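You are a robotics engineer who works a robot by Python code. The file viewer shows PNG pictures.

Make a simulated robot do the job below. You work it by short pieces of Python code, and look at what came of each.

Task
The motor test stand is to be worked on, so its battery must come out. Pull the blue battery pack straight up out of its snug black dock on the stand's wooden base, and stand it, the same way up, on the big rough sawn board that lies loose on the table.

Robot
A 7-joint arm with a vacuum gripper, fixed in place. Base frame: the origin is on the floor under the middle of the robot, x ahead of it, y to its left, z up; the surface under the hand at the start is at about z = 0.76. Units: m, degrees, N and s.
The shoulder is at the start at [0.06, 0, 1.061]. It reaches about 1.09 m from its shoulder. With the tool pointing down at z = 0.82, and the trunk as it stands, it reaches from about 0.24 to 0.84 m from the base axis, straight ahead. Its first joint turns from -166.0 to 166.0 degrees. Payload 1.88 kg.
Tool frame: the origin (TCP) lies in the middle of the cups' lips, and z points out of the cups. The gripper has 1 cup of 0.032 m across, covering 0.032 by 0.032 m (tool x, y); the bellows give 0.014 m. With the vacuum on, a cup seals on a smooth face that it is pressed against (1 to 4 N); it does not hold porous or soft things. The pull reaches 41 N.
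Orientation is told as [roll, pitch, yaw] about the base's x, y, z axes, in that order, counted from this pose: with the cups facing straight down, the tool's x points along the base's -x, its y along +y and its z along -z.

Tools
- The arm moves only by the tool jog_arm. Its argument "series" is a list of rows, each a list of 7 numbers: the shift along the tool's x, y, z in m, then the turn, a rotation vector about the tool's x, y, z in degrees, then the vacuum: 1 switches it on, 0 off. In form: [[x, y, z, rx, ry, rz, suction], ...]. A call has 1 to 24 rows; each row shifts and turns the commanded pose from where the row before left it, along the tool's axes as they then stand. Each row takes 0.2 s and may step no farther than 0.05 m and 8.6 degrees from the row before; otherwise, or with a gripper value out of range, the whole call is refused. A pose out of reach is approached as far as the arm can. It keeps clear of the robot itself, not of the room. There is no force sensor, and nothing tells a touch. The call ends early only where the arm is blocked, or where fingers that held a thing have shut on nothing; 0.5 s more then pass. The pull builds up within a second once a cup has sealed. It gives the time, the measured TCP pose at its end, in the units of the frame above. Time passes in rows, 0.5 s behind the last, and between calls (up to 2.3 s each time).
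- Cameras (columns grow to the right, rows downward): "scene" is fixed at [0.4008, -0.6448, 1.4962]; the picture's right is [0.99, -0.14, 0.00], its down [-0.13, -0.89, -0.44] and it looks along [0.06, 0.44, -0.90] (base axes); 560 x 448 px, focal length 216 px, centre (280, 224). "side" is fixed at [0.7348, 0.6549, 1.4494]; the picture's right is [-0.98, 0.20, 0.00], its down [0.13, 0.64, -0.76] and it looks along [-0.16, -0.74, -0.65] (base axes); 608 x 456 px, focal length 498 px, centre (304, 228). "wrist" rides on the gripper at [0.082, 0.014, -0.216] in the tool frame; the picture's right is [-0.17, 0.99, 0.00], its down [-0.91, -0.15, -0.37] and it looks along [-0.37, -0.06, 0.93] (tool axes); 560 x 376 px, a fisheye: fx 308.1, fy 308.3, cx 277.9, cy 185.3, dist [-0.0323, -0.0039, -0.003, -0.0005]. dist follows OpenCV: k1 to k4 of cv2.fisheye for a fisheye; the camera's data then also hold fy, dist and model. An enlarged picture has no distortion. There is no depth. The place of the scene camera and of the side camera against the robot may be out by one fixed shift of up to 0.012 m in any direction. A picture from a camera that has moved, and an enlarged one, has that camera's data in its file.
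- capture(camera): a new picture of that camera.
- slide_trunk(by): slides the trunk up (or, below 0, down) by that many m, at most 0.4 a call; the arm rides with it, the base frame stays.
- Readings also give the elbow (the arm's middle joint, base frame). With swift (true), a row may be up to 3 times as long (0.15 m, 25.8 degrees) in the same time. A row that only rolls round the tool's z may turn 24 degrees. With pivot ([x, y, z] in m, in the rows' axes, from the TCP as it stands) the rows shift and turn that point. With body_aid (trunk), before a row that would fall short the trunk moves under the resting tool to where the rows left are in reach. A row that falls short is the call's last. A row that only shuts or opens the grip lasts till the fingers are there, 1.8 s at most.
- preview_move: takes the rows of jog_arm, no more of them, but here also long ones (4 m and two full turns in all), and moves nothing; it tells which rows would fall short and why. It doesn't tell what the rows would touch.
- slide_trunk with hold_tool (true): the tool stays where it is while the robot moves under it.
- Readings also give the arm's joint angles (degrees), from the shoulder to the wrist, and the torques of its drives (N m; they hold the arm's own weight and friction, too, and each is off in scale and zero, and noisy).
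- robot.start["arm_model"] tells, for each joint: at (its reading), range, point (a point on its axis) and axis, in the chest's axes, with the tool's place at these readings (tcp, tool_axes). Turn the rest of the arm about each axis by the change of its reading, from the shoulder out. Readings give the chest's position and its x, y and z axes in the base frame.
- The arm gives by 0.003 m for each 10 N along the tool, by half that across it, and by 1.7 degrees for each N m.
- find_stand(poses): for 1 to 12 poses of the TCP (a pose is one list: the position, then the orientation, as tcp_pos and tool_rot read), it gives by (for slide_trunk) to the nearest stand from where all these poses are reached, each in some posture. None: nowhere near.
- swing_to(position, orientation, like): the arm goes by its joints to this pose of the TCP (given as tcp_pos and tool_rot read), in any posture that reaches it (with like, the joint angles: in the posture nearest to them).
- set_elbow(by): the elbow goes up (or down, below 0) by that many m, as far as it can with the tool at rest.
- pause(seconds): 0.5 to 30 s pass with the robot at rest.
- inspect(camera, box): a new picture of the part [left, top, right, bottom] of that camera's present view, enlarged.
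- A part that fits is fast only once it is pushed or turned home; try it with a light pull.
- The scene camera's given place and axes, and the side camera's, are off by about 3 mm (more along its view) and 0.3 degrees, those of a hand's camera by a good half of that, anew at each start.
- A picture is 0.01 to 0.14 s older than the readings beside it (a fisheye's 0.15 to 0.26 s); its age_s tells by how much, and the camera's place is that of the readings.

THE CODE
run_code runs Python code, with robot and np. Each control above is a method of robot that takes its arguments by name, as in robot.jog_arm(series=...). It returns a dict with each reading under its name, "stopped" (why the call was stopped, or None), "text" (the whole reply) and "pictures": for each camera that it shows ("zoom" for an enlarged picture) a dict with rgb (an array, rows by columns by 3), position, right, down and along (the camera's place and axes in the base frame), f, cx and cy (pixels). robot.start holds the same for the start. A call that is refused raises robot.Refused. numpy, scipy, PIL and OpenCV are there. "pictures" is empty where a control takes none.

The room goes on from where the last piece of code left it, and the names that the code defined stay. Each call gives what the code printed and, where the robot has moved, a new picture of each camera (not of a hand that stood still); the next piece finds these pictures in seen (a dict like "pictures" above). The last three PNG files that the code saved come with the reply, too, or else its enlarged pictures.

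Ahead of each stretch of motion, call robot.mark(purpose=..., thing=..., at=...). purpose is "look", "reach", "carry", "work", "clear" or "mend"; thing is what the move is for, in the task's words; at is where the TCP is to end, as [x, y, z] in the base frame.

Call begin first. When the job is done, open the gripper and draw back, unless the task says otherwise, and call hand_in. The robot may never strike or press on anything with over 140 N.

Request:
begin()

```text
The code runs in /workdir/runs/start0.
time: 0.0
tcp_pos: [0.4751, -0.0279, 0.9928]
tool_rot: [-0.1, -0.1, 0.0]
joint angles: [4.0, -2.0, 10.6, 110.2, -20.0, 72.0, -24.0]
joint torques: [0.01, -12.46, -12.59, -8.02, 0.24, 0.05, -0.08]
elbow: [0.1226, -0.0044, 1.4491]
trunk travel left (down, up): [-0.504, 0.086]
chest position: [-0.0001, 0.0004, 1.0619]
chest axes: [[1.0, -0.0002, -0.0002], [0.0002, 1.0, -0.0003], [0.0002, 0.0003, 1.0]]
at 0 s; pictures: scene, wrist, side
```

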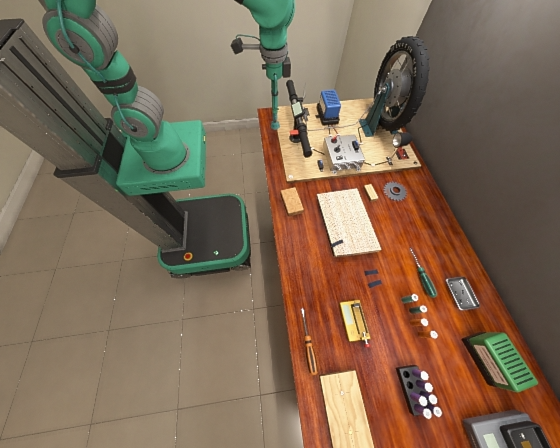

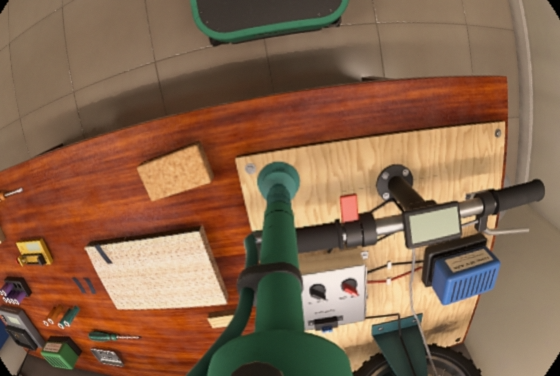

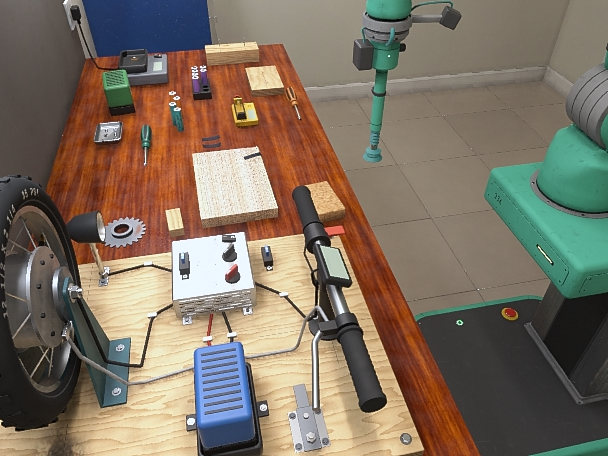

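```python
from PIL import Image
print(robot.start.keys())
print(robot.start['arm_model'])
for k,v in robot.start['pictures'].items():
    print(k,{a:b for a,b in v.items() if a!='rgb'})
z1=robot.inspect(camera='side',box=[170,330,290,456])
z2=robot.inspect(camera='scene',box=[300,78,360,138])
z3=robot.inspect(camera='wrist',box=[410,220,520,320])
for z in (z1,z2,z3):
    print(z['text']); print({a:(b if a!='rgb' else b.shape) for a,b in z['pictures']['zoom'].items()})
```

```text
dict_keys(['stopped', 'text', 'time', 'tcp_pos', 'tool_rot', 'joint angles', 'joint torques', 'elbow', 'trunk travel left (down, up)', 'chest position', 'chest axes', 'pictures', 'arm_model'])
{'at': [4.04, -2.02, 10.64, 110.15, -19.98, 72.04, -24.01], 'range': [[-164.0, 164.0], [-84.0, 118.0], [-26.0, 95.0], [2.0, 147.0], [-164.0, 164.0], [-164.0, 164.0], [-172.0, 172.0]], 'point': [[0.0598, -0.0003, -0.1724], [0.0598, -0.0003, 0.0006], [0.0527, 0.0001, 0.1987], [0.1213, -0.0048, 0.3889], [0.2473, -0.0137, 0.3646], [0.4748, -0.0297, 0.2395], [0.4748, -0.0297, 0.1695]], 'axis': [[0.0002, 0.0003, -1.0], [0.0704, 0.9975, 0.0003], [0.0704, 0.9975, 0.0003], [0.0704, 0.9975, 0.0003], [0.8745, -0.0616, -0.4812], [0.3526, 0.7911, -0.4998], [0.0003, 0.0003, -1.0]], 'slides': [False, False, False, False, False, False, False], 'tcp': [0.4748, -0.0296, -0.0665], 'tool_axes': [[-1.0, 0.0003, -0.0003], [0.0003, 1.0, 0.0003], [0.0003, 0.0003, -1.0]]}
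scene {'position': array([ 0.4008, -0.6448,  1.4962]), 'right': array([ 0.9898, -0.1428,  0.    ]), 'down': array([-0.1281, -0.8878, -0.442 ]), 'along': array([ 0.0631,  0.4375, -0.897 ]), 'f': 215.7, 'cx': 280.0, 'cy': 224.0, 'age_s': 0.107}
wrist {'position': array([ 0.3939, -0.0145,  1.2083]), 'right': array([1.656e-01, 9.862e-01, 3.000e-04]), 'down': array([ 0.9146, -0.1537,  0.374 ]), 'along': array([ 0.3688, -0.0617, -0.9274]), 'f': 308.1, 'cx': 277.9, 'cy': 185.3, 'fy': 308.3, 'dist': array([-0.0323, -0.0039, -0.003 , -0.0005]), 'model': 'fisheye', 'age_s': 0.234}
side {'position': array([0.7348, 0.6549, 1.4494]), 'right': array([-0.9788,  0.2048,  0.    ]), 'down': array([ 0.1336,  0.6386, -0.7578]), 'along': array([-0.1552, -0.7418, -0.6524]), 'f': 497.6, 'cx': 304.0, 'cy': 228.0, 'age_s': 0.082}
3.62 times; it has an f, cx and cy of its own
{'position': array([0.7348, 0.6549, 1.4494]), 'right': array([-0.9788,  0.2048,  0.    ]), 'down': array([ 0.1336,  0.6386, -0.7578]), 'along': array([-0.1552, -0.7418, -0.6524]), 'f': 1800.7, 'cx': 571.8, 'cy': -369.1, 'age_s': 0.082, 'rgb': (456, 608, 3)}
7.47 times; it has an f, cx and cy of its own
{'position': array([ 0.4008, -0.6448,  1.4962]), 'right': array([ 0.9898, -0.1428,  0.    ]), 'down': array([-0.1281, -0.8878, -0.442 ]), 'along': array([ 0.0631,  0.4375, -0.897 ]), 'f': 1610.3, 'cx': -93.3, 'cy': 1090.1, 'age_s': 0.107, 'rgb': (448, 560, 3)}
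2.57 times; it has an f, cx and cy of its own
{'position': array([ 0.3939, -0.0145,  1.2083]), 'right': array([1.656e-01, 9.862e-01, 3.000e-04]), 'down': array([ 0.9146, -0.1537,  0.374 ]), 'along': array([ 0.3688, -0.0617, -0.9274]), 'f': 790.3, 'cx': -366.0, 'cy': -25.6, 'age_s': 0.234, 'rgb': (560, 560, 3)}
at 0 s; pictures: 002_zoom.png, 003_zoom.png, 004_zoom.png
```

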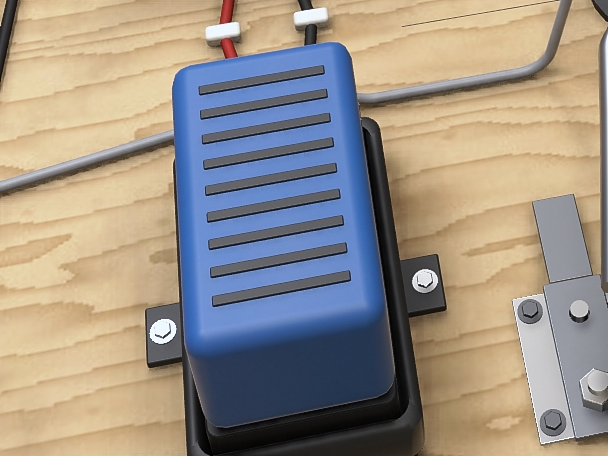

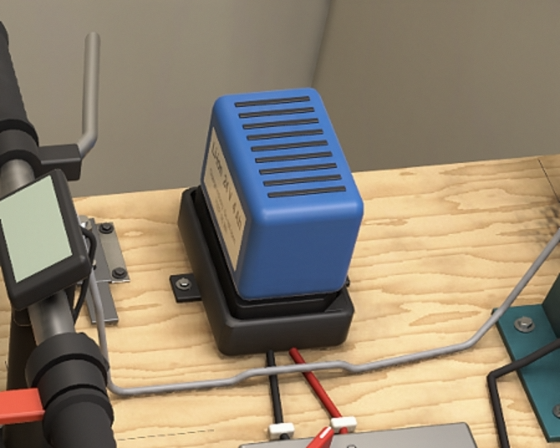

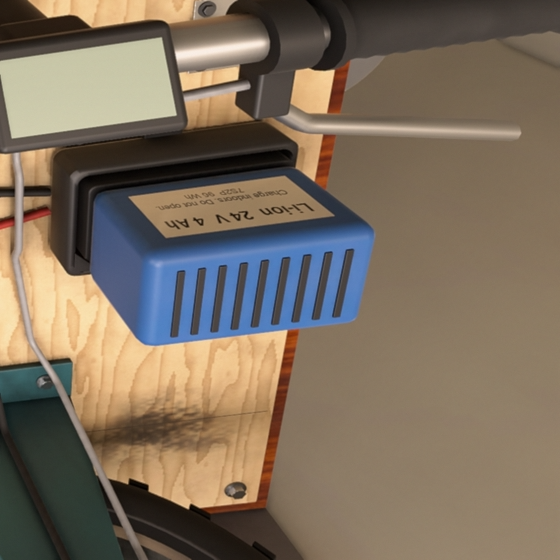

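```python
Z={}
def zoom(name,cam,box):
    r=robot.inspect(camera=cam,box=box); p=r['pictures']['zoom']; Z[name]=p
    print(name,r['text'].split('\n')[0],p['rgb'].shape,p['f'],p['cx'],p['cy'])
    return p
Z['side_b']=z1['pictures']['zoom'];Z['scene_b']=z2['pictures']['zoom'];Z['wrist_b']=z3['pictures']['zoom']
zoom('scene_stand','scene',[265,40,445,190])
zoom('side_stand','side',[130,200,430,456])
zoom('wrist_stand','wrist',[290,150,560,376])
```

```text
scene_stand 2.99 times; it has an f, cx and cy of its own (448, 560, 3) 644.1 56.0 549.5
side_stand 1.78 times; it has an f, cx and cy of its own (456, 608, 3) 886.3 346.8 49.9
wrist_stand 0.78 times; it has an f, cx and cy of its own (560, 560, 3) 241.3 42.3 42.3
at 0 s; pictures: 005_zoom.png, 006_zoom.png, 007_zoom.png
```

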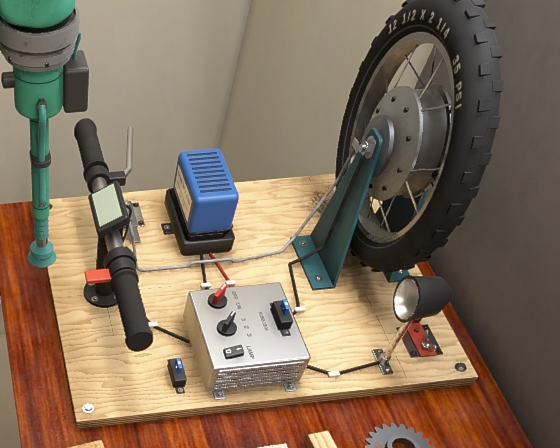

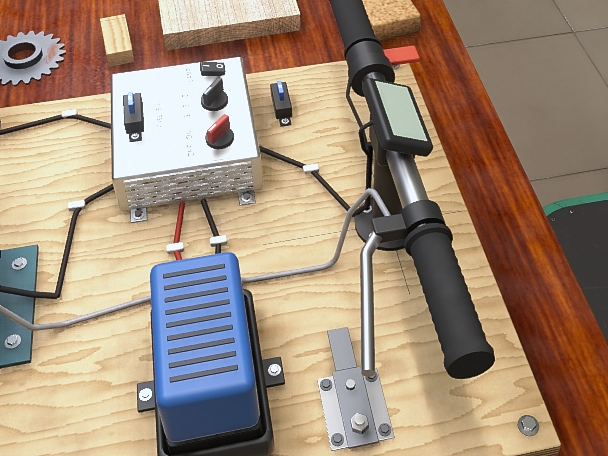

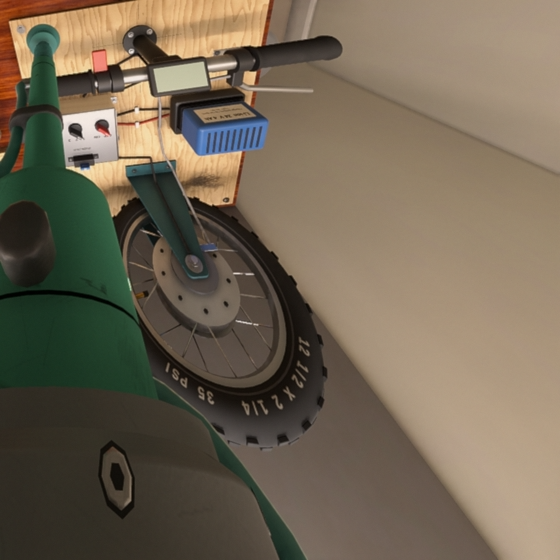

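```python
zoom('scene_board','scene',[300,175,400,270])
zoom('side_board','side',[175,130,300,235])
zoom('side_far','side',[170,30,320,130])
```

```text
scene_board 4.72 times; it has an f, cx and cy of its own (448, 560, 3) 1017.1 -50.1 231.1
side_board 4.34 times; it has an f, cx and cy of its own (456, 608, 3) 2160.8 592.8 425.6
side_far 4.05 times; it has an f, cx and cy of its own (456, 608, 3) 2016.7 543.1 827.9
at 0 s; pictures: 008_zoom.png, 009_zoom.png, 010_zoom.png
```

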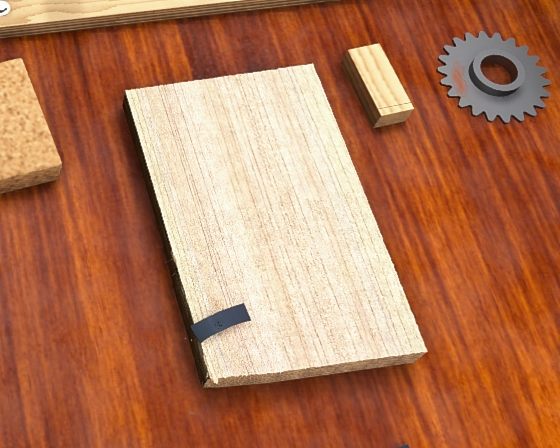

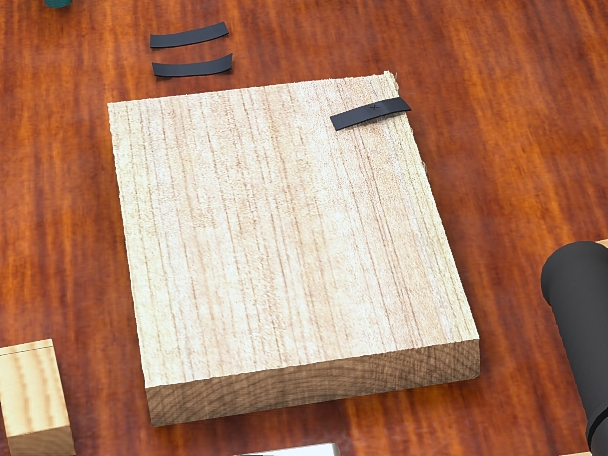

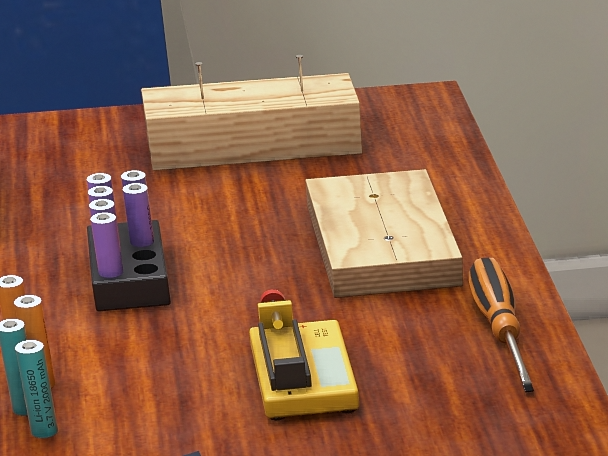

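```python
import cv2
def ray(p,u,v):
    if p.get('model')=='fisheye':
        K=np.array([[p['f'],0,p['cx']],[0,p['fy'],p['cy']],[0,0,1]])
        x,y=cv2.fisheye.undistortPoints(np.array([[[u,v]]],float),K,np.array(p['dist']))[0,0]
    else:
        x=(u-p['cx'])/p['f'];y=(v-p['cy'])/p['f']
    d=p['along']+x*p['right']+y*p['down']
    return np.array(p['position']),d/np.linalg.norm(d)
def tri(*obs):
    A=np.zeros((3,3));b=np.zeros(3);rs=[]
    for p,u,v in obs:
        if isinstance(p,str):p=Z[p]
        o,d=ray(p,u,v);M=np.eye(3)-np.outer(d,d);A+=M;b+=M@o;rs.append((o,M))
    X=np.linalg.solve(A,b)
    return X.round(4),[round(float(np.linalg.norm(M@(X-o))),4) for o,M in rs]
def onz(p,u,v,z):
    if isinstance(p,str):p=Z[p]
    o,d=ray(p,u,v);return (o+d*(z-o[2])/d[2]).round(4)
def proj(p,X):
    if isinstance(p,str):p=Z[p]
    X=np.atleast_2d(X)-p['position']
    c=np.stack([X@p['right'],X@p['down'],X@p['along']],1)
    if p.get('model')=='fisheye':
        K=np.array([[p['f'],0,p['cx']],[0,p['fy'],p['cy']],[0,0,1]])
        return cv2.fisheye.projectPoints(c[None],np.zeros(3),np.zeros(3),K,np.array(p['dist']))[0][0]
    return np.stack([p['cx']+p['f']*c[:,0]/c[:,2],p['cy']+p['f']*c[:,1]/c[:,2]],1)
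def show(name,s=2,pts=None,fn=None,grid=True,segs=None):
    p=Z[name] if isinstance(name,str) else name
    im=cv2.resize(np.ascontiguousarray(p['rgb']),None,fx=s,fy=s,interpolation=cv2.INTER_CUBIC)
    h,w=p['rgb'].shape[:2]
    if grid:
        for x in range(0,w,50):
            for y in range(0,h,50):
                cv2.drawMarker(im,(x*s,y*s),(255,255,0),cv2.MARKER_CROSS,6,1)
            cv2.putText(im,str(x),(x*s+2,12),0,0.4,(255,255,0),1)
        for y in range(0,h,50): cv2.putText(im,str(y),(2,y*s-2),0,0.4,(255,255,0),1)
    if pts is not None:
        for q in proj(p,pts): cv2.circle(im,(int(q[0]*s),int(q[1]*s)),3,(255,0,0),-1)
    if segs is not None:
        for a,b in segs:
            q=proj(p,np.linspace(a,b,12))*s
            cv2.polylines(im,[q.round().astype(np.int32)],False,(255,0,0),1,cv2.LINE_AA)
    Image.fromarray(im).save(fn or f'{name}_s.png')
for n in ('side_b','scene_b','wrist_b'): show(n)
```

```text
at 0 s; pictures: side_b_s.png, scene_b_s.png, wrist_b_s.png
```

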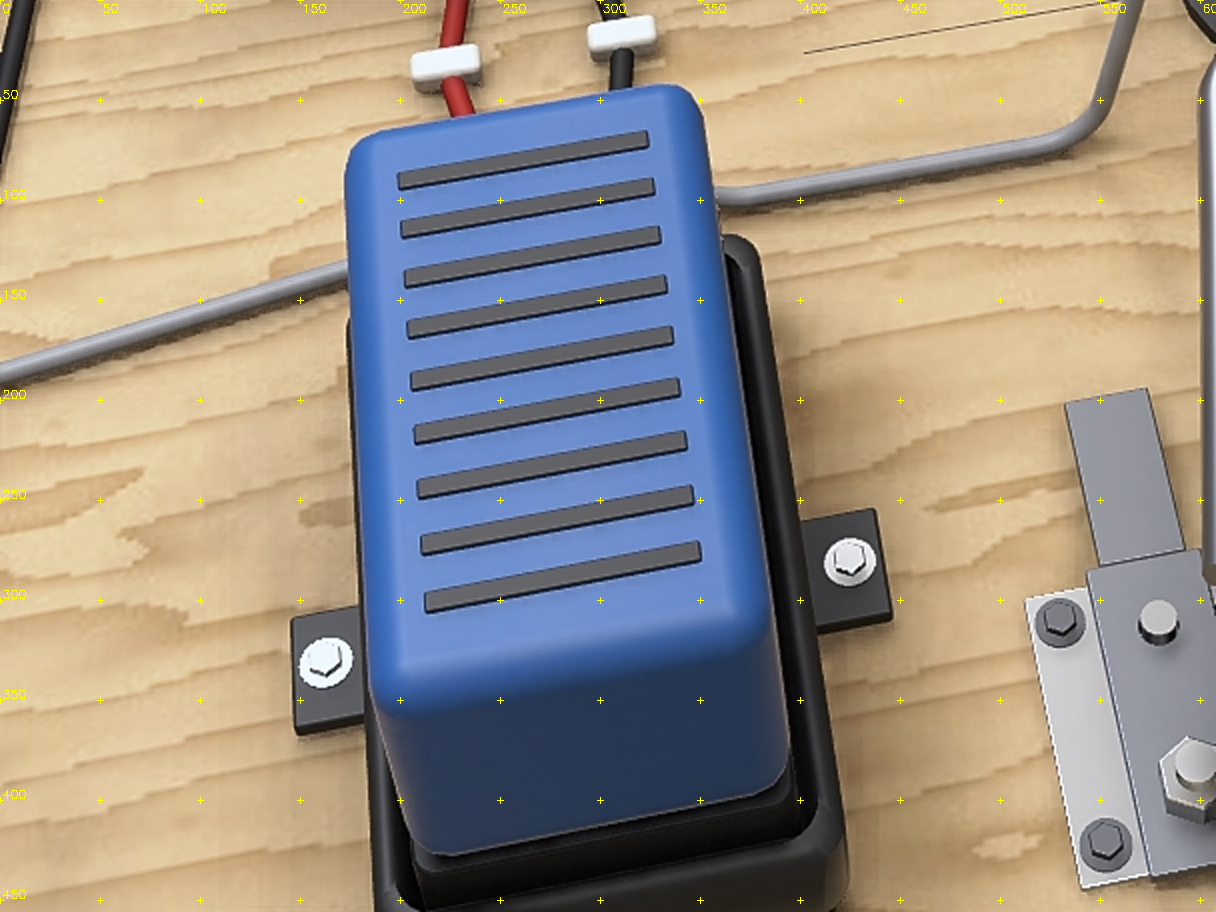

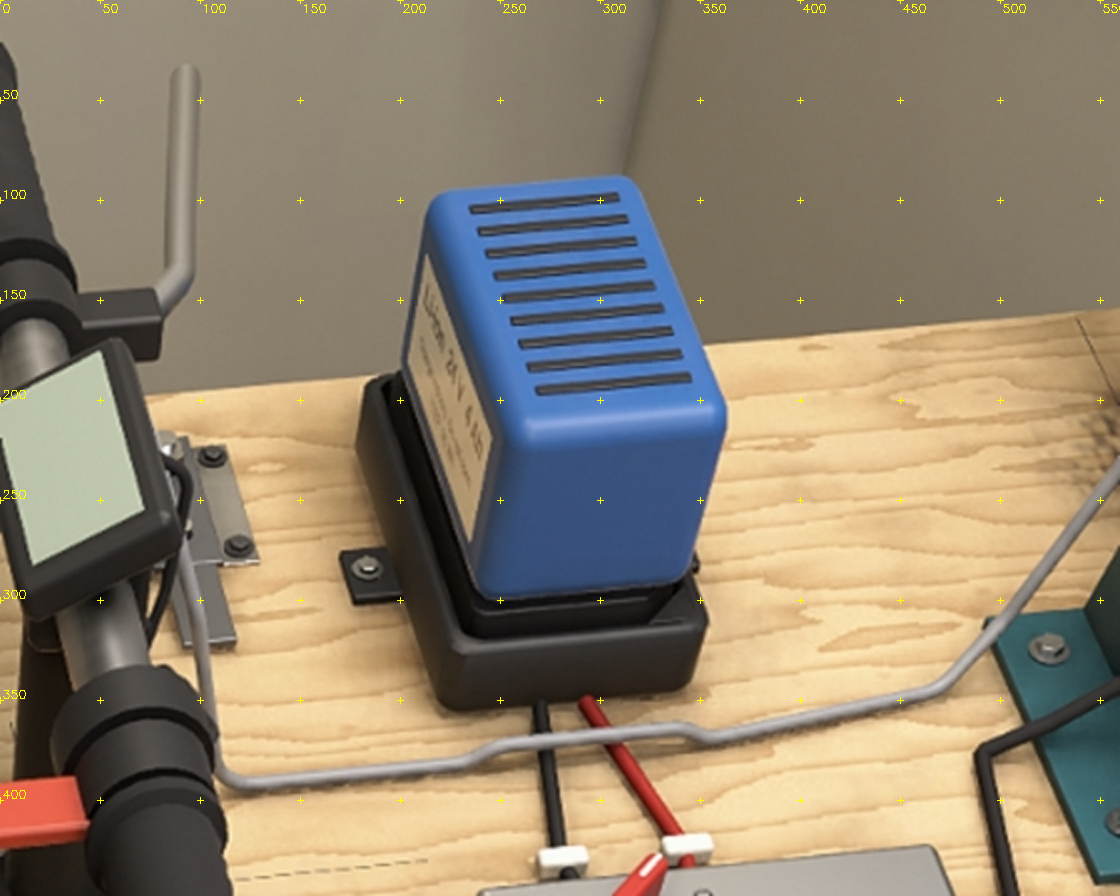

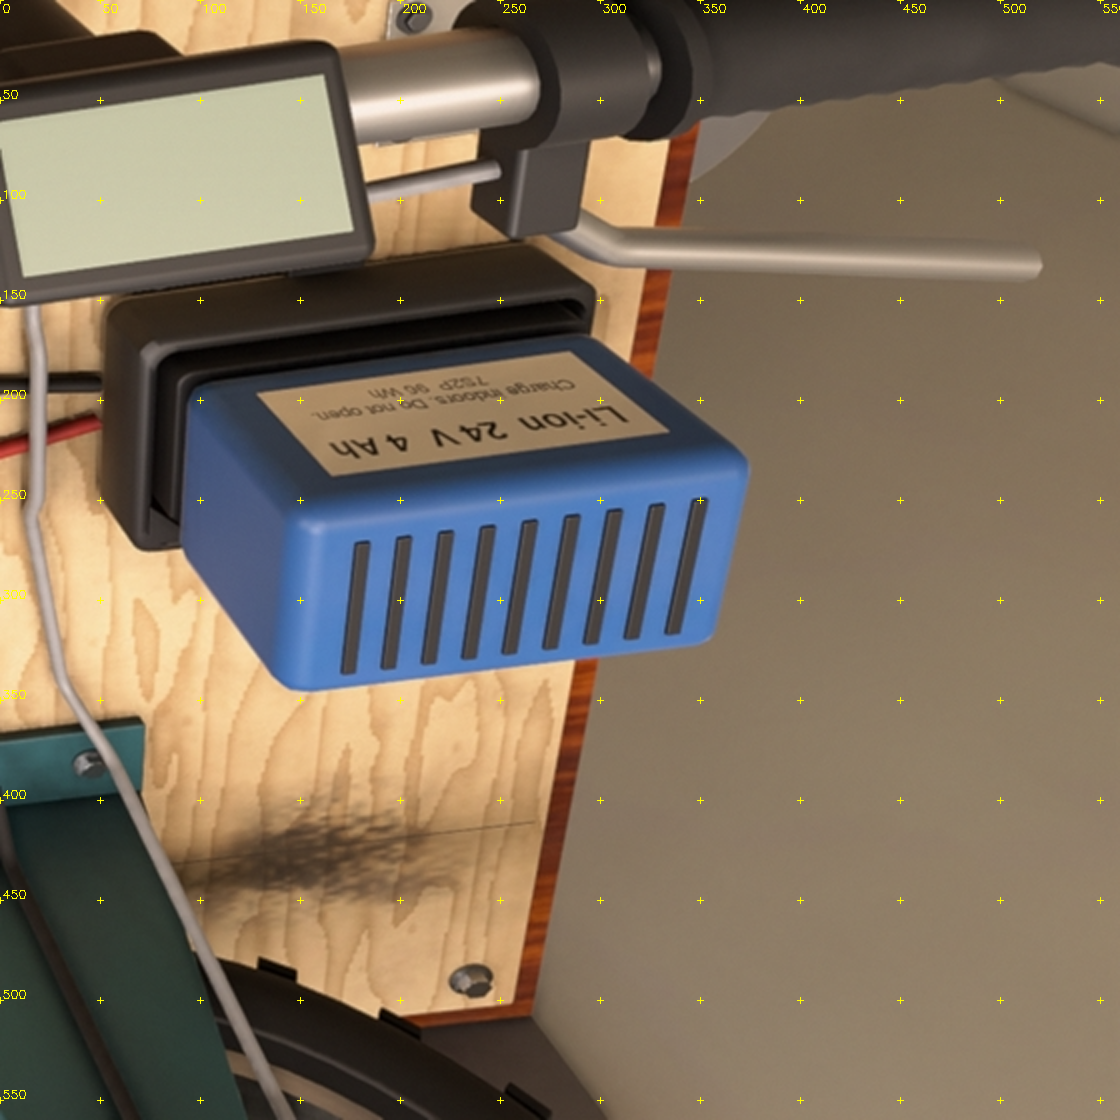

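```python
L={
's1a':[('side_b',647/2,139/2),('scene_b',538/2,390/2),('wrist_b',362/2,543/2)],
's1b':[('side_b',399/2,181/2),('scene_b',691/2,377/2),('wrist_b',349/2,673/2)],
's9a':[('side_b',700/2,551/2),('scene_b',471/2,209/2),('wrist_b',700/2,499/2)],
's9b':[('side_b',425/2,603/2),('scene_b',619/2,196/2),('wrist_b',673/2,633/2)],
}
for k,o in L.items():
    print(k,tri(*o),'| side-scene',tri(o[0],o[1]),'| side-wr',tri(o[0],o[2]),'| sc-wr',tri(o[1],o[2]))
print('dock bolt',tri(('side_b',850/2,558/2),('scene_b',367/2,565/2)))
print('latch bolt',tri(('side_b',1060/2,620/2),('scene_b',239/2,544/2)),tri(('side_b',1106/2,842/2),('scene_b',212/2,454/2)))
zoom('side_tool','side',[330,90,420,180])
zoom('scene_tool','scene',[250,90,300,140])
zoom('side_hand','side',[320,0,480,170])
```

```text
s1a (array([0.746 , 0.2264, 0.8682]), [0.003, 0.0026, 0.0039]) | side-scene (array([0.7449, 0.2256, 0.8655]), [0.0016, 0.0016]) | side-wr (array([0.7455, 0.2278, 0.8709]), [0.0029, 0.0029]) | sc-wr (array([0.7478, 0.2263, 0.8681]), [0.0029, 0.0029])
s1b (array([0.7932, 0.2264, 0.8681]), [0.0028, 0.003, 0.0041]) | side-scene (array([0.7923, 0.2252, 0.8651]), [0.0014, 0.0014]) | side-wr (array([0.7924, 0.2279, 0.8712]), [0.0027, 0.0027]) | sc-wr (array([0.7953, 0.2267, 0.8677]), [0.0033, 0.0033])
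s9a (array([0.746 , 0.3145, 0.8681]), [0.0032, 0.0028, 0.0037]) | side-scene (array([0.7449, 0.3138, 0.8652]), [0.0019, 0.0019]) | side-wr (array([0.7453, 0.3157, 0.8708]), [0.0028, 0.0028]) | sc-wr (array([0.748 , 0.3147, 0.8677]), [0.0029, 0.0029])
s9b (array([0.7934, 0.3144, 0.8681]), [0.003, 0.003, 0.0039]) | side-scene (array([0.7926, 0.3136, 0.865 ]), [0.0017, 0.0017]) | side-wr (array([0.7925, 0.3157, 0.8711]), [0.0027, 0.0027]) | sc-wr (array([0.7956, 0.3149, 0.8677]), [0.0031, 0.0031])
dock bolt (array([0.7163, 0.2699, 0.7765]), [0.0015, 0.0015])
latch bolt (array([0.6774, 0.2901, 0.7736]), [0.0018, 0.0018]) (array([0.6773, 0.3362, 0.7735]), [0.0019, 0.0019])
side_tool 5.07 times; it has an f, cx and cy of its own (456, 608, 3) 2520.9 -55.7 699.2
scene_tool 8.96 times; it has an f, cx and cy of its own (448, 560, 3) 1932.4 324.8 1200.6
side_hand 2.68 times; it has an f, cx and cy of its own (456, 608, 3) 1334.6 46.5 611.6
at 0 s; pictures: 011_zoom.png, 012_zoom.png, 013_zoom.png
```

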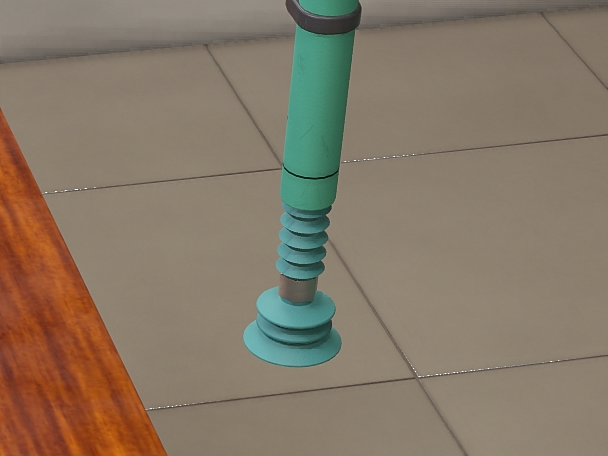

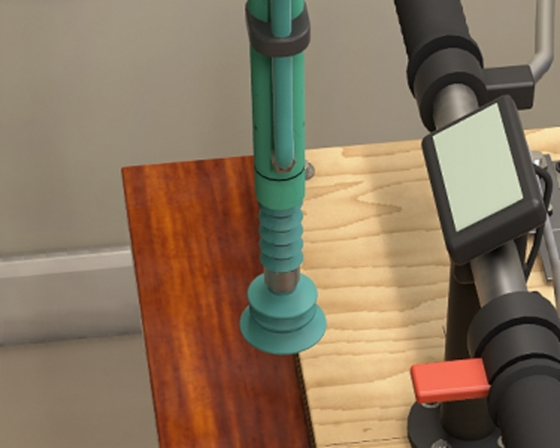

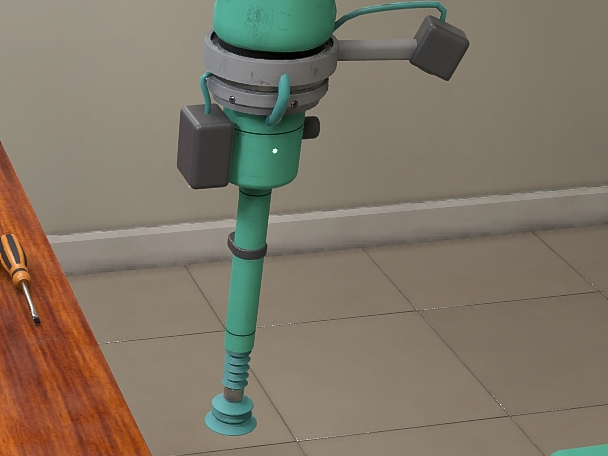

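```python
tcp=np.array(robot.start['tcp_pos'])
print(tri(('side_tool',292.5,340),('scene_tool',283.3,323.5)),tcp)
print(proj('side_tool',tcp),proj('scene_tool',tcp))
for k,v in robot.start['pictures'].items(): Z[k]=v
print(proj('wrist',tcp))
zoom('wrist_cup','wrist',[220,130,340,250])
print(proj('wrist_cup',tcp))
zoom('wrist_board','wrist',[70,200,250,330])
zoom('wrist_ctl','wrist',[295,230,420,350])
```

```text
(array([ 0.4731, -0.028 ,  0.9873]), [0.0009, 0.0009]) [ 0.4751 -0.0279  0.9928]
[[285.58682457 326.98404465]] [[286.07604226 309.89119688]]
[[278.12305682 179.59010742]]
wrist_cup 4.53 times; it has an f, cx and cy of its own (560, 560, 3) 1394.3 269.5 257.0
[[270.50956569 231.17352127]]
wrist_board 2.18 times; it has an f, cx and cy of its own (560, 560, 3) 672.5 620.8 47.9
wrist_ctl 3.52 times; it has an f, cx and cy of its own (560, 560, 3) 1085.2 -60.8 -158.8
at 0 s; pictures: 014_zoom.png, 015_zoom.png, 016_zoom.png
```

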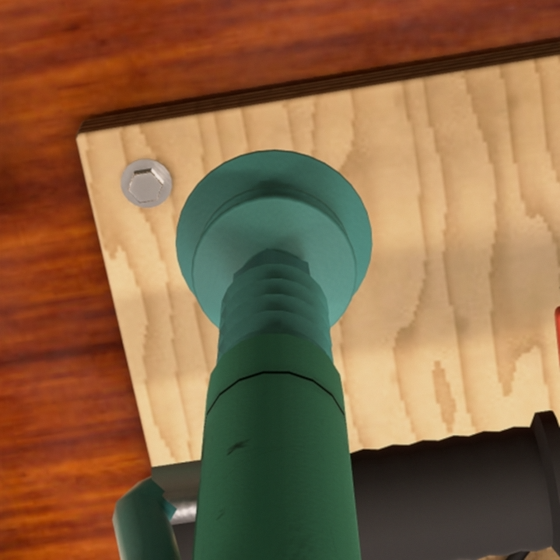

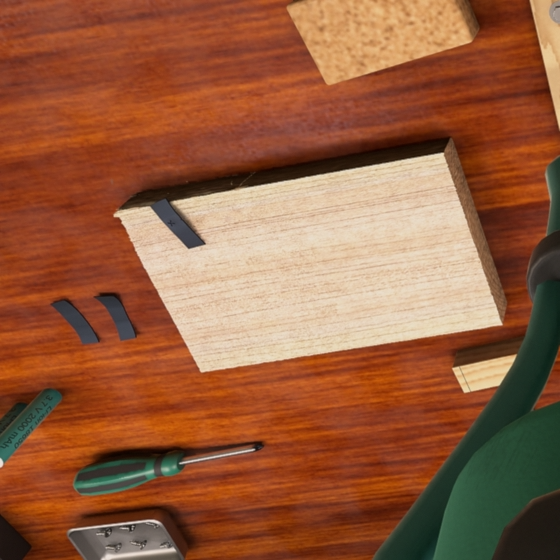

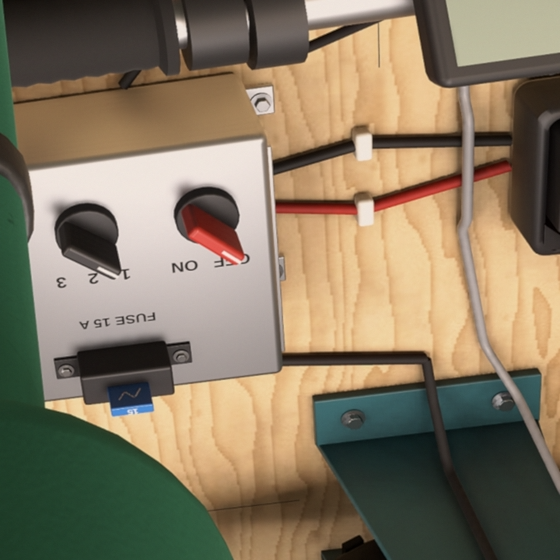

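```python
zoom('side_rib','side',[195,380,255,425])
zoom('wrist_rib','wrist',[440,258,505,310])
zoom('side_dock','side',[190,410,270,456])
```

```text
side_rib 10.13 times; it has an f, cx and cy of its own (456, 608, 3) 5041.9 1104.5 -1540.3
wrist_rib 4.27 times; it has an f, cx and cy of its own (560, 560, 3) 1315.2 -792.3 -268.8
side_dock 7.60 times; it has an f, cx and cy of its own (456, 608, 3) 3781.4 866.4 -1276.8
at 0 s; pictures: 017_zoom.png, 018_zoom.png, 019_zoom.png
```

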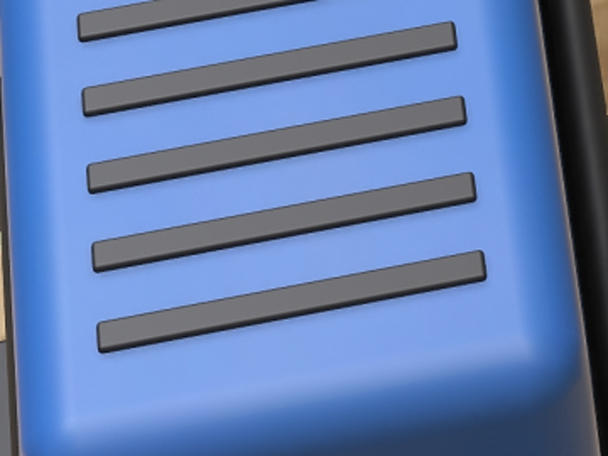

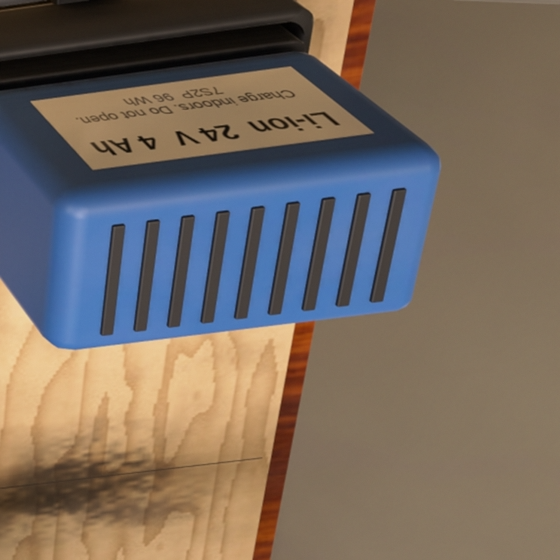

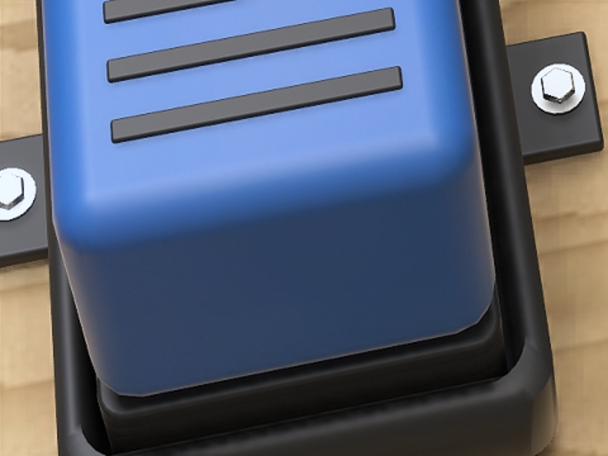

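```python
from scipy.optimize import least_squares
from scipy.spatial.transform import Rotation as Rot
L.update({
'bA':[('scene_board',126,90),('side_board',479,338),('wrist_board',443,152)],
'bB':[('scene_board',313,64),('side_board',146,388),('wrist_board',502,324)],
'bC':[('scene_board',427,351),('side_board',108,103),('wrist_board',202,372)],
't1':[('scene_board',244,303),('side_board',336,130),('wrist_board',205,244)],
't2':[('scene_board',250,319),('side_board',330,117),('wrist_board',188,249)],
'br1':[('wrist_ctl',353,421),('side_stand',19,262),('scene_stand',318,278)],
'br2':[('wrist_b',46,383),('side_stand',12,340),('scene_b',525,322.5)],
'c1':[('side_b',223,30),('scene_b',343.5,421),('wrist_ctl',366,211)],
'c2':[('side_b',310.5,15.5),('scene_b',281.5,427),('wrist_ctl',364,146)],
'db':[('side_b',850/2,558/2),('scene_b',367/2,565/2)],
'lb1':[('side_b',1060/2,620/2),('scene_b',239/2,544/2)],
'lb2':[('side_b',1106/2,842/2),('scene_b',212/2,454/2)],
'bb':[('wrist_cup',146,185),('scene_stand',88,407)],
'lab1':[('wrist_b',331/2,476/2),('scene_b',492/2,440/2)],
'lab2':[('wrist_b',669/2,431/2),('scene_b',427/2,255/2)],
'lab3':[('wrist_b',257/2,393/2),('scene_b',474/2,543/2)],
'd1':[('wrist_b',353/2,231/2),('scene_b',102/2,352/2)],
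'd2':[('wrist_b',24/2,277/2),('scene_b',143/2,512/2)],
'cup':[('side_tool',292.5,340),('scene_tool',283.3,323.5),('wrist_cup',274.5,243)],
})
cams=['scene','side','wrist']
def corr(p,c):
    q=dict(p);R=Rot.from_rotvec(c[3:]).as_matrix()
    q['position']=p['position']+c[:3]
    for a in('right','down','along'):q[a]=R@p[a]
    return q
names=list(L)
def unpack(x):
    sh=x[18:21];C={c:x[6*i:6*i+6].copy() for i,c in enumerate(cams)}
    C['scene'][:3]+=sh;C['side'][:3]+=sh
    return C,x[21:].reshape(-1,3)
def res(x):
    C,P=unpack(x);r=[]
    for n,X in zip(names,P):
        for im,u,v in L[n]:
            p=corr(Z[im],C[im.split('_')[0]])
            r+=list((proj(p,X)[0]-[u,v])/(1.0 if n!='cup' else 1.5))
    r+=list((P[names.index('cup')]-tcp)/0.0006)
    for i,(a,b) in enumerate([(0.003,0.3),(0.003,0.3),(0.0018,0.2)]):
        r+=list(x[6*i:6*i+3]/a)+list(x[6*i+3:6*i+6]/np.radians(b))
    r+=list(x[18:21]/0.006)
    return np.array(r)
x0=np.r_[np.zeros(21),np.array([tri(*L[n])[0] for n in names]).ravel()]
s=least_squares(res,x0,x_scale=0.001);C,P=unpack(s.x)
print(s.cost,len(s.fun))
sd=np.sqrt(np.diag(np.linalg.inv(s.jac.T@s.jac)))[21:].reshape(-1,3)
for c in cams:print(c,C[c][:3].round(4),np.degrees(C[c][3:]).round(2))
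for n,X,e in zip(names,P,sd):print(n,X.round(4),e.round(4))
def cz(n): return corr(Z[n],C[n.split('_')[0]])
def tri2(*o): return tri(*[(cz(n),u,v) for n,u,v in o])
```

```text
8.040919375826928 144
scene [0.0045 0.0001 0.0051] [ 0.02 -0.05  0.31]
side [ 0.0047 -0.0021  0.004 ] [ 0.03  0.14 -0.07]
wrist [-0.0022 -0.0002  0.0005] [ 0.02  0.01 -0.07]
s1a [0.7461 0.2263 0.872 ] [0.0013 0.0013 0.0014]
s1b [0.7934 0.2264 0.872 ] [0.0014 0.0014 0.0014]
s9a [0.746  0.3142 0.8719] [0.0013 0.0015 0.0015]
s9b [0.7935 0.3143 0.872 ] [0.0015 0.0015 0.0016]
bA [ 0.6194 -0.1837  0.7847] [0.0011 0.0012 0.0015]
bB [ 0.7838 -0.179   0.7841] [0.0015 0.0014 0.0016]
bC [ 0.7918 -0.4412  0.7843] [0.0018 0.002  0.0021]
t1 [ 0.667  -0.3856  0.7851] [0.0014 0.0017 0.0019]
t2 [ 0.6685 -0.3993  0.7856] [0.0014 0.0017 0.0019]
br1 [0.9284 0.1202 0.7846] [0.0019 0.0015 0.0019]
br2 [0.9285 0.2004 0.7846] [0.0019 0.0016 0.0019]
c1 [0.7892 0.1307 0.783 ] [0.0014 0.0013 0.0016]
c2 [0.7496 0.1307 0.7831] [0.0013 0.0012 0.0015]
db [0.7175 0.2703 0.7832] [0.0013 0.0014 0.0017]
lb1 [0.6785 0.2903 0.7801] [0.0013 0.0014 0.0017]
lb2 [0.6784 0.3362 0.7801] [0.0013 0.0015 0.0018]
bb [ 0.5303 -0.0785  0.781 ] [0.0011 0.0009 0.0022]
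lab1 [0.7348 0.2253 0.8581] [0.0015 0.0017 0.0017]
lab2 [0.7349 0.3153 0.8578] [0.0017 0.0021 0.002 ]
lab3 [0.7359 0.2264 0.8217] [0.0016 0.0017 0.0019]
d1 [0.5988 0.1734 0.9333] [0.0011 0.0013 0.0014]
d2 [0.5982 0.1075 0.9336] [0.001  0.001  0.0012]
cup [ 0.4753 -0.0279  0.9927] [0.0006 0.0006 0.0006]
at 0 s; pictures: none, as the robot has not moved
```

```python
print('fuse top',tri2(('scene_stand',285,303),('side_stand',131,99),('wrist_ctl',131,411)))
print('red knob',tri2(('scene_stand',226,286),('side_stand',211,132),('wrist_ctl',236,259)))
print('ctl corner',tri2(('scene_stand',281,283),('side_stand',113,180),('wrist_ctl',280,371)))
print('lever tip',tri2(('scene_b',93,35),('wrist_b',519,133),('side_stand',369,372)))
print('red thumb',tri2(('scene_stand',84,271),('side_stand',419,58)))
print('dock corner',tri2(('scene_b',229,325),('wrist_b',75,174)))
print('blue bottom edge', [onz(cz('side_b'),300,414,z) for z in (0.80,0.81,0.82)])
G=np.array([0.7698,0.2703,0.8715])
print(robot.find_stand(poses=[[*G,0,0,0],[G[0],G[1],0.99,0,0,0],[0.705,-0.30,0.99,0,0,0],[0.705,-0.30,0.87,0,0,0]])['text'])
R0=np.diag([-1.,1,-1])
def Rof(rpy): return Rot.from_euler('xyz',rpy,degrees=True).as_matrix()@R0
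def rows_for(pts,p0,Rc,vac,Rs=None):
    rows=[];p=np.array(p0,float);R=Rc
    for i,q in enumerate(pts):
        Rn=R if Rs is None else Rs[i]
        rv=Rot.from_matrix(R.T@Rn).as_rotvec(degrees=True)
        v=vac[i] if hasattr(vac,'__len__') else vac
        rows.append([*map(float,R.T@(np.array(q)-p)),*map(float,rv),v]);p=np.array(q,float);R=Rn
    return rows
pr=robot.preview_move(series=rows_for([[0.68,0.18,0.99],[G[0],G[1],0.92],G,[G[0],G[1],0.93],[G[0],G[1],0.99],[0.705,-0.3,0.99],[0.705,-0.3,0.87]],tcp,R0,0))
print(pr['text'])
```

```text
fuse top (array([0.8147, 0.0015, 0.8559]), [0.001, 0.0009, 0.0014])
red knob (array([0.7446, 0.0539, 0.8477]), [0.0013, 0.0016, 0.0004])
ctl corner (array([0.8392, 0.0742, 0.8242]), [0.0009, 0.0012, 0.0003])
lever tip (array([0.6597, 0.3519, 0.8995]), [0.0005, 0.0004, 0.0003])
red thumb (array([0.5404, 0.0501, 0.9005]), [0.0009, 0.0009])
dock corner (array([0.7301, 0.2048, 0.8014]), [0.0004, 0.0004])
blue bottom edge [array([0.7711, 0.3238, 0.8   ]), array([0.7706, 0.3288, 0.81  ]), array([0.7701, 0.3339, 0.82  ])]
by: None
would fall short: row 5 (row 5: the arm is stretched; short by 0.031 m and 0.0 degrees; another posture of the arm reaches the last pose; with body_aid the robot looks for a place from which the rows are in reach)
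at 0 s; pictures: scene, wrist, side
```

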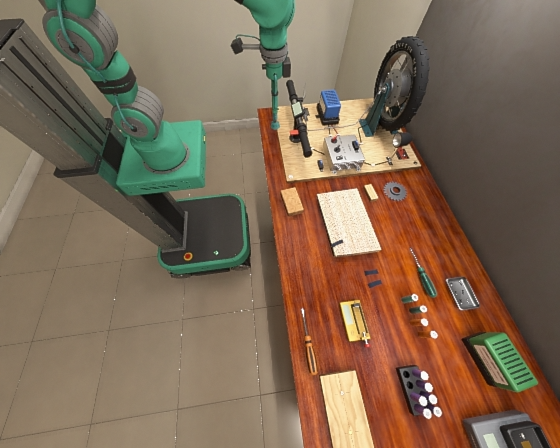

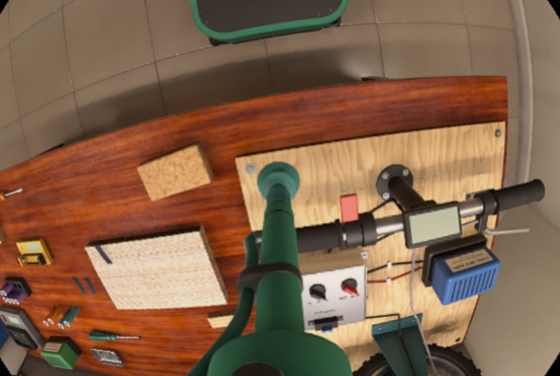

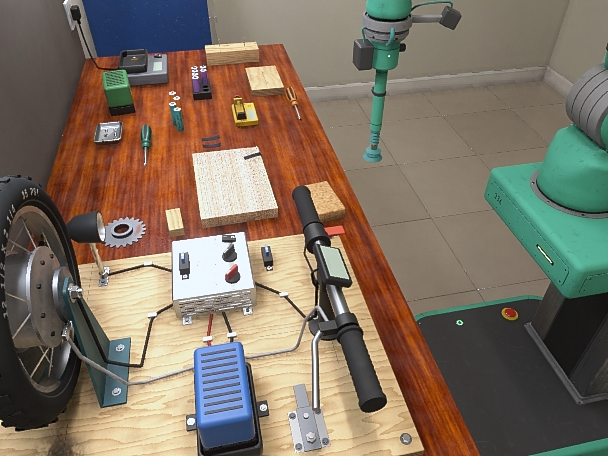

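```python
for z in (0.79,0.85,0.89,0.91,0.93,0.94,0.95,0.96):
    pr=robot.preview_move(series=rows_for([[0.68,0.18,0.93],[G[0],G[1],0.84],[G[0],G[1],0.785],[G[0],G[1],z]],tcp,R0,0))
    print(z,pr['text'][:200])
for ps in ([[*G,0,0,0]],[[G[0],G[1],0.93,0,0,0]],[[G[0],G[1],0.96,0,0,0]],[[G[0],G[1],0.99,0,0,0]],[[0.705,-0.30,0.99,0,0,0],[0.705,-0.30,0.87,0,0,0]]):
    print(ps,robot.find_stand(poses=[[float(a) for a in p] for p in ps])['text'])
am=robot.start['arm_model']
def fk(q):
    pts=np.array(am['point']);ax=np.array(am['axis']);T=np.eye(4);out=[]
    for i in range(7):
        out.append((T@np.r_[pts[i],1])[:3])
        R=Rot.from_rotvec(ax[i]/np.linalg.norm(ax[i])*np.radians(q[i]-am['at'][i])).as_matrix()
        M=np.eye(4);M[:3,:3]=R;M[:3,3]=pts[i]-R@pts[i];T=T@M
    return (T@np.r_[am['tcp'],1])[:3],T[:3,:3]@np.array(am['tool_axes']).T,np.array(out)
best=max(((np.linalg.norm(fk([0,0,a,b,0,0,0])[2][5]-np.array(am['point'][1])),a,b) for a in range(-26,40,2) for b in range(2,60,2)))
print(best)
for z in (0.8715,0.93,0.99):
    print(z,[round(float(np.linalg.norm(np.array([G[0],G[1],z+0.306])-[0.06,0,1.062+t])),4) for t in (0,0.04,0.08)])
```

```text
0.79 every row is in reach
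0.85 every row is in reach
0.89 every row is in reach
0.91 every row is in reach
0.93 every row is in reach
0.94 every row is in reach
0.95 every row is in reach
0.96 every row is in reach
[[np.float64(0.7698), np.float64(0.2703), np.float64(0.8715), 0, 0, 0]] by: None
[[np.float64(0.7698), np.float64(0.2703), 0.93, 0, 0, 0]] by: None
[[np.float64(0.7698), np.float64(0.2703), 0.96, 0, 0, 0]] by: None
[[np.float64(0.7698), np.float64(0.2703), 0.99, 0, 0, 0]] by: None
[[0.705, -0.3, 0.99, 0, 0, 0], [0.705, -0.3, 0.87, 0, 0, 0]] by: None
(np.float64(0.7850470030330237), -12, 18)
0.8715 [0.7683, 0.7633, 0.7604]
0.93 [0.7792, 0.7713, 0.7653]
0.99 [0.7948, 0.7839, 0.775]
at 0 s; pictures: scene, wrist, side
```

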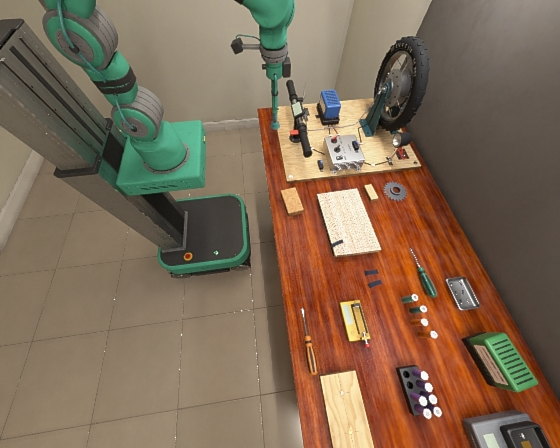

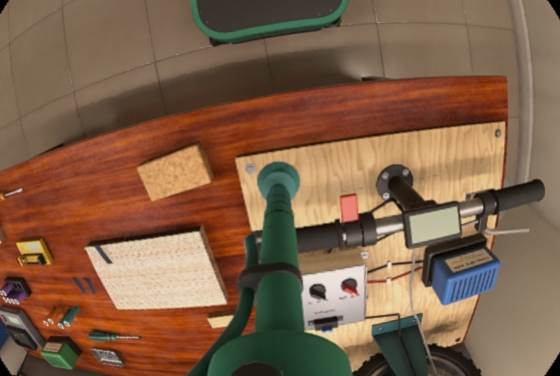

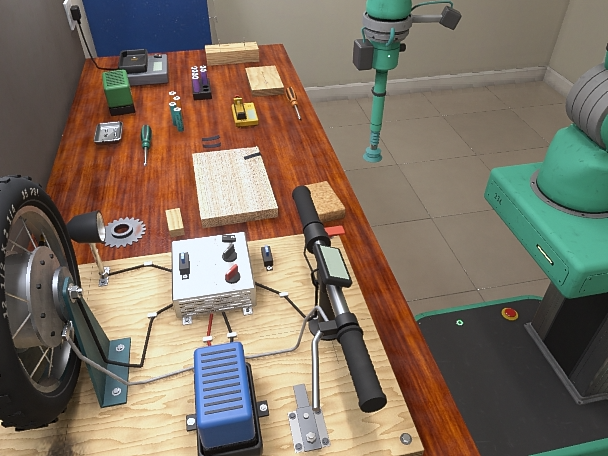

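```python
from scipy.special import comb
def bez(P,n,ease=True):
    P=np.array(P,float);k=len(P)-1;t=np.linspace(0,1,400)
    B=sum(comb(k,i)*((1-t)**(k-i)*t**i)[:,None]*P[i] for i in range(k+1))
    return resample(B,n,ease)
def resample(B,n,ease=True):
    s=np.r_[0,np.cumsum(np.linalg.norm(np.diff(B,axis=0),axis=1))]
    u=np.arange(1,n+1)/n
    if ease:u=0.5-0.5*np.cos(np.pi*u)
    return np.stack([np.interp(u*s[-1],s,B[:,j]) for j in range(3)],1)
H=np.array([G[0],G[1],0.897])
pts=bez([tcp,[0.66,0.16,1.0],[G[0],G[1],0.99],H],16)
print(pts.round(3))
Rc=Rof(robot.start['tool_rot'])
rows=rows_for(pts,tcp,R0,0)
pr=robot.preview_move(series=rows);print(pr['text'])
if 'every row' in pr['text']:
    robot.mark(purpose='reach',thing='blue battery pack',at=[float(a) for a in G])
    r=robot.jog_arm(series=rows);print(r['text'])
```

```text
[[ 0.478 -0.025  0.993]
 [ 0.487 -0.015  0.993]
 [ 0.502 -0.     0.994]
 [ 0.523  0.02   0.994]
 [ 0.547  0.045  0.995]
 [ 0.575  0.074  0.995]
 [ 0.606  0.105  0.994]
 [ 0.637  0.137  0.991]
 [ 0.669  0.169  0.987]
 [ 0.699  0.199  0.98 ]
 [ 0.726  0.226  0.97 ]
 [ 0.748  0.248  0.954]
 [ 0.762  0.263  0.934]
 [ 0.768  0.269  0.914]
 [ 0.77   0.27   0.901]
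 [ 0.77   0.27   0.897]]
every row is in reach
time: 4.4
tcp_pos: [0.7706, 0.2697, 0.8996]
tool_rot: [-0.1, -0.1, 0.0]
joint angles: [-20.6, 65.5, -4.2, 34.2, -31.6, 101.8, -10.9]
joint torques: [-0.42, -31.63, -19.21, -8.53, 0.16, -0.01, -0.05]
elbow: [0.407, 0.1297, 1.204]
joints allow a turn about the tool's z of: [180.0, -160.0]
trunk travel left (down, up): [-0.504, 0.086]
chest position: [0.0016, 0.0006, 1.0605]
chest axes: [[1.0, 0.0, -0.001], [0.0, 1.0, -0.0009], [0.001, 0.0009, 1.0]]
at 4 s; pictures: scene, wrist, side
```

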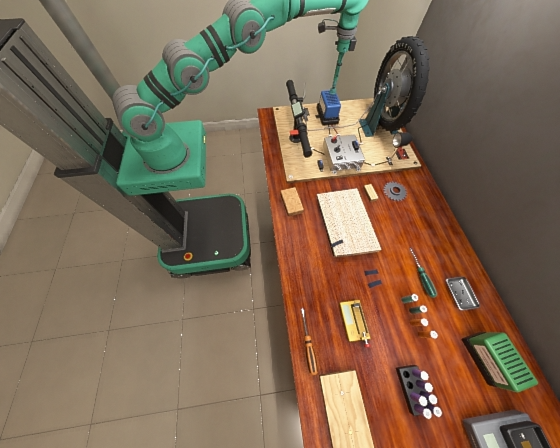

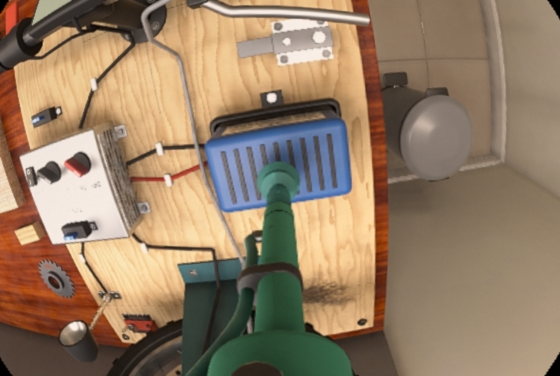

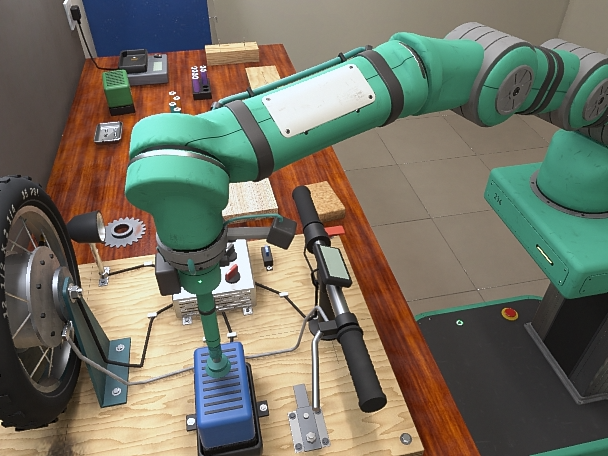

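```python
cmd=H.copy()
zoom('side_h','side',[170,330,290,456]);zoom('scene_h','scene',[300,78,360,138]);zoom('wrist_h','wrist',[195,85,365,235])
rr=robot.capture(camera='wrist');print(rr['text'])
t=np.array(rr.get('tcp_pos',r['tcp_pos']))
pp=np.array([P[names.index(n)] for n in('s1a','s1b','s9a','s9b','db')]+[t])
show(cz('side_h'),pts=pp,fn='a.png');show(cz('scene_h'),pts=pp,fn='b.png');show(cz('wrist_h'),pts=pp,fn='c.png')
```

```text
side_h 3.62 times; it has an f, cx and cy of its own (456, 608, 3) 1800.7 571.8 -369.1
scene_h 7.47 times; it has an f, cx and cy of its own (448, 560, 3) 1610.3 -93.3 1090.1
wrist_h 3.07 times; it has an f, cx and cy of its own (560, 560, 3) 946.0 272.4 365.8
taken
at 4 s; pictures: a.png, b.png, c.png
```

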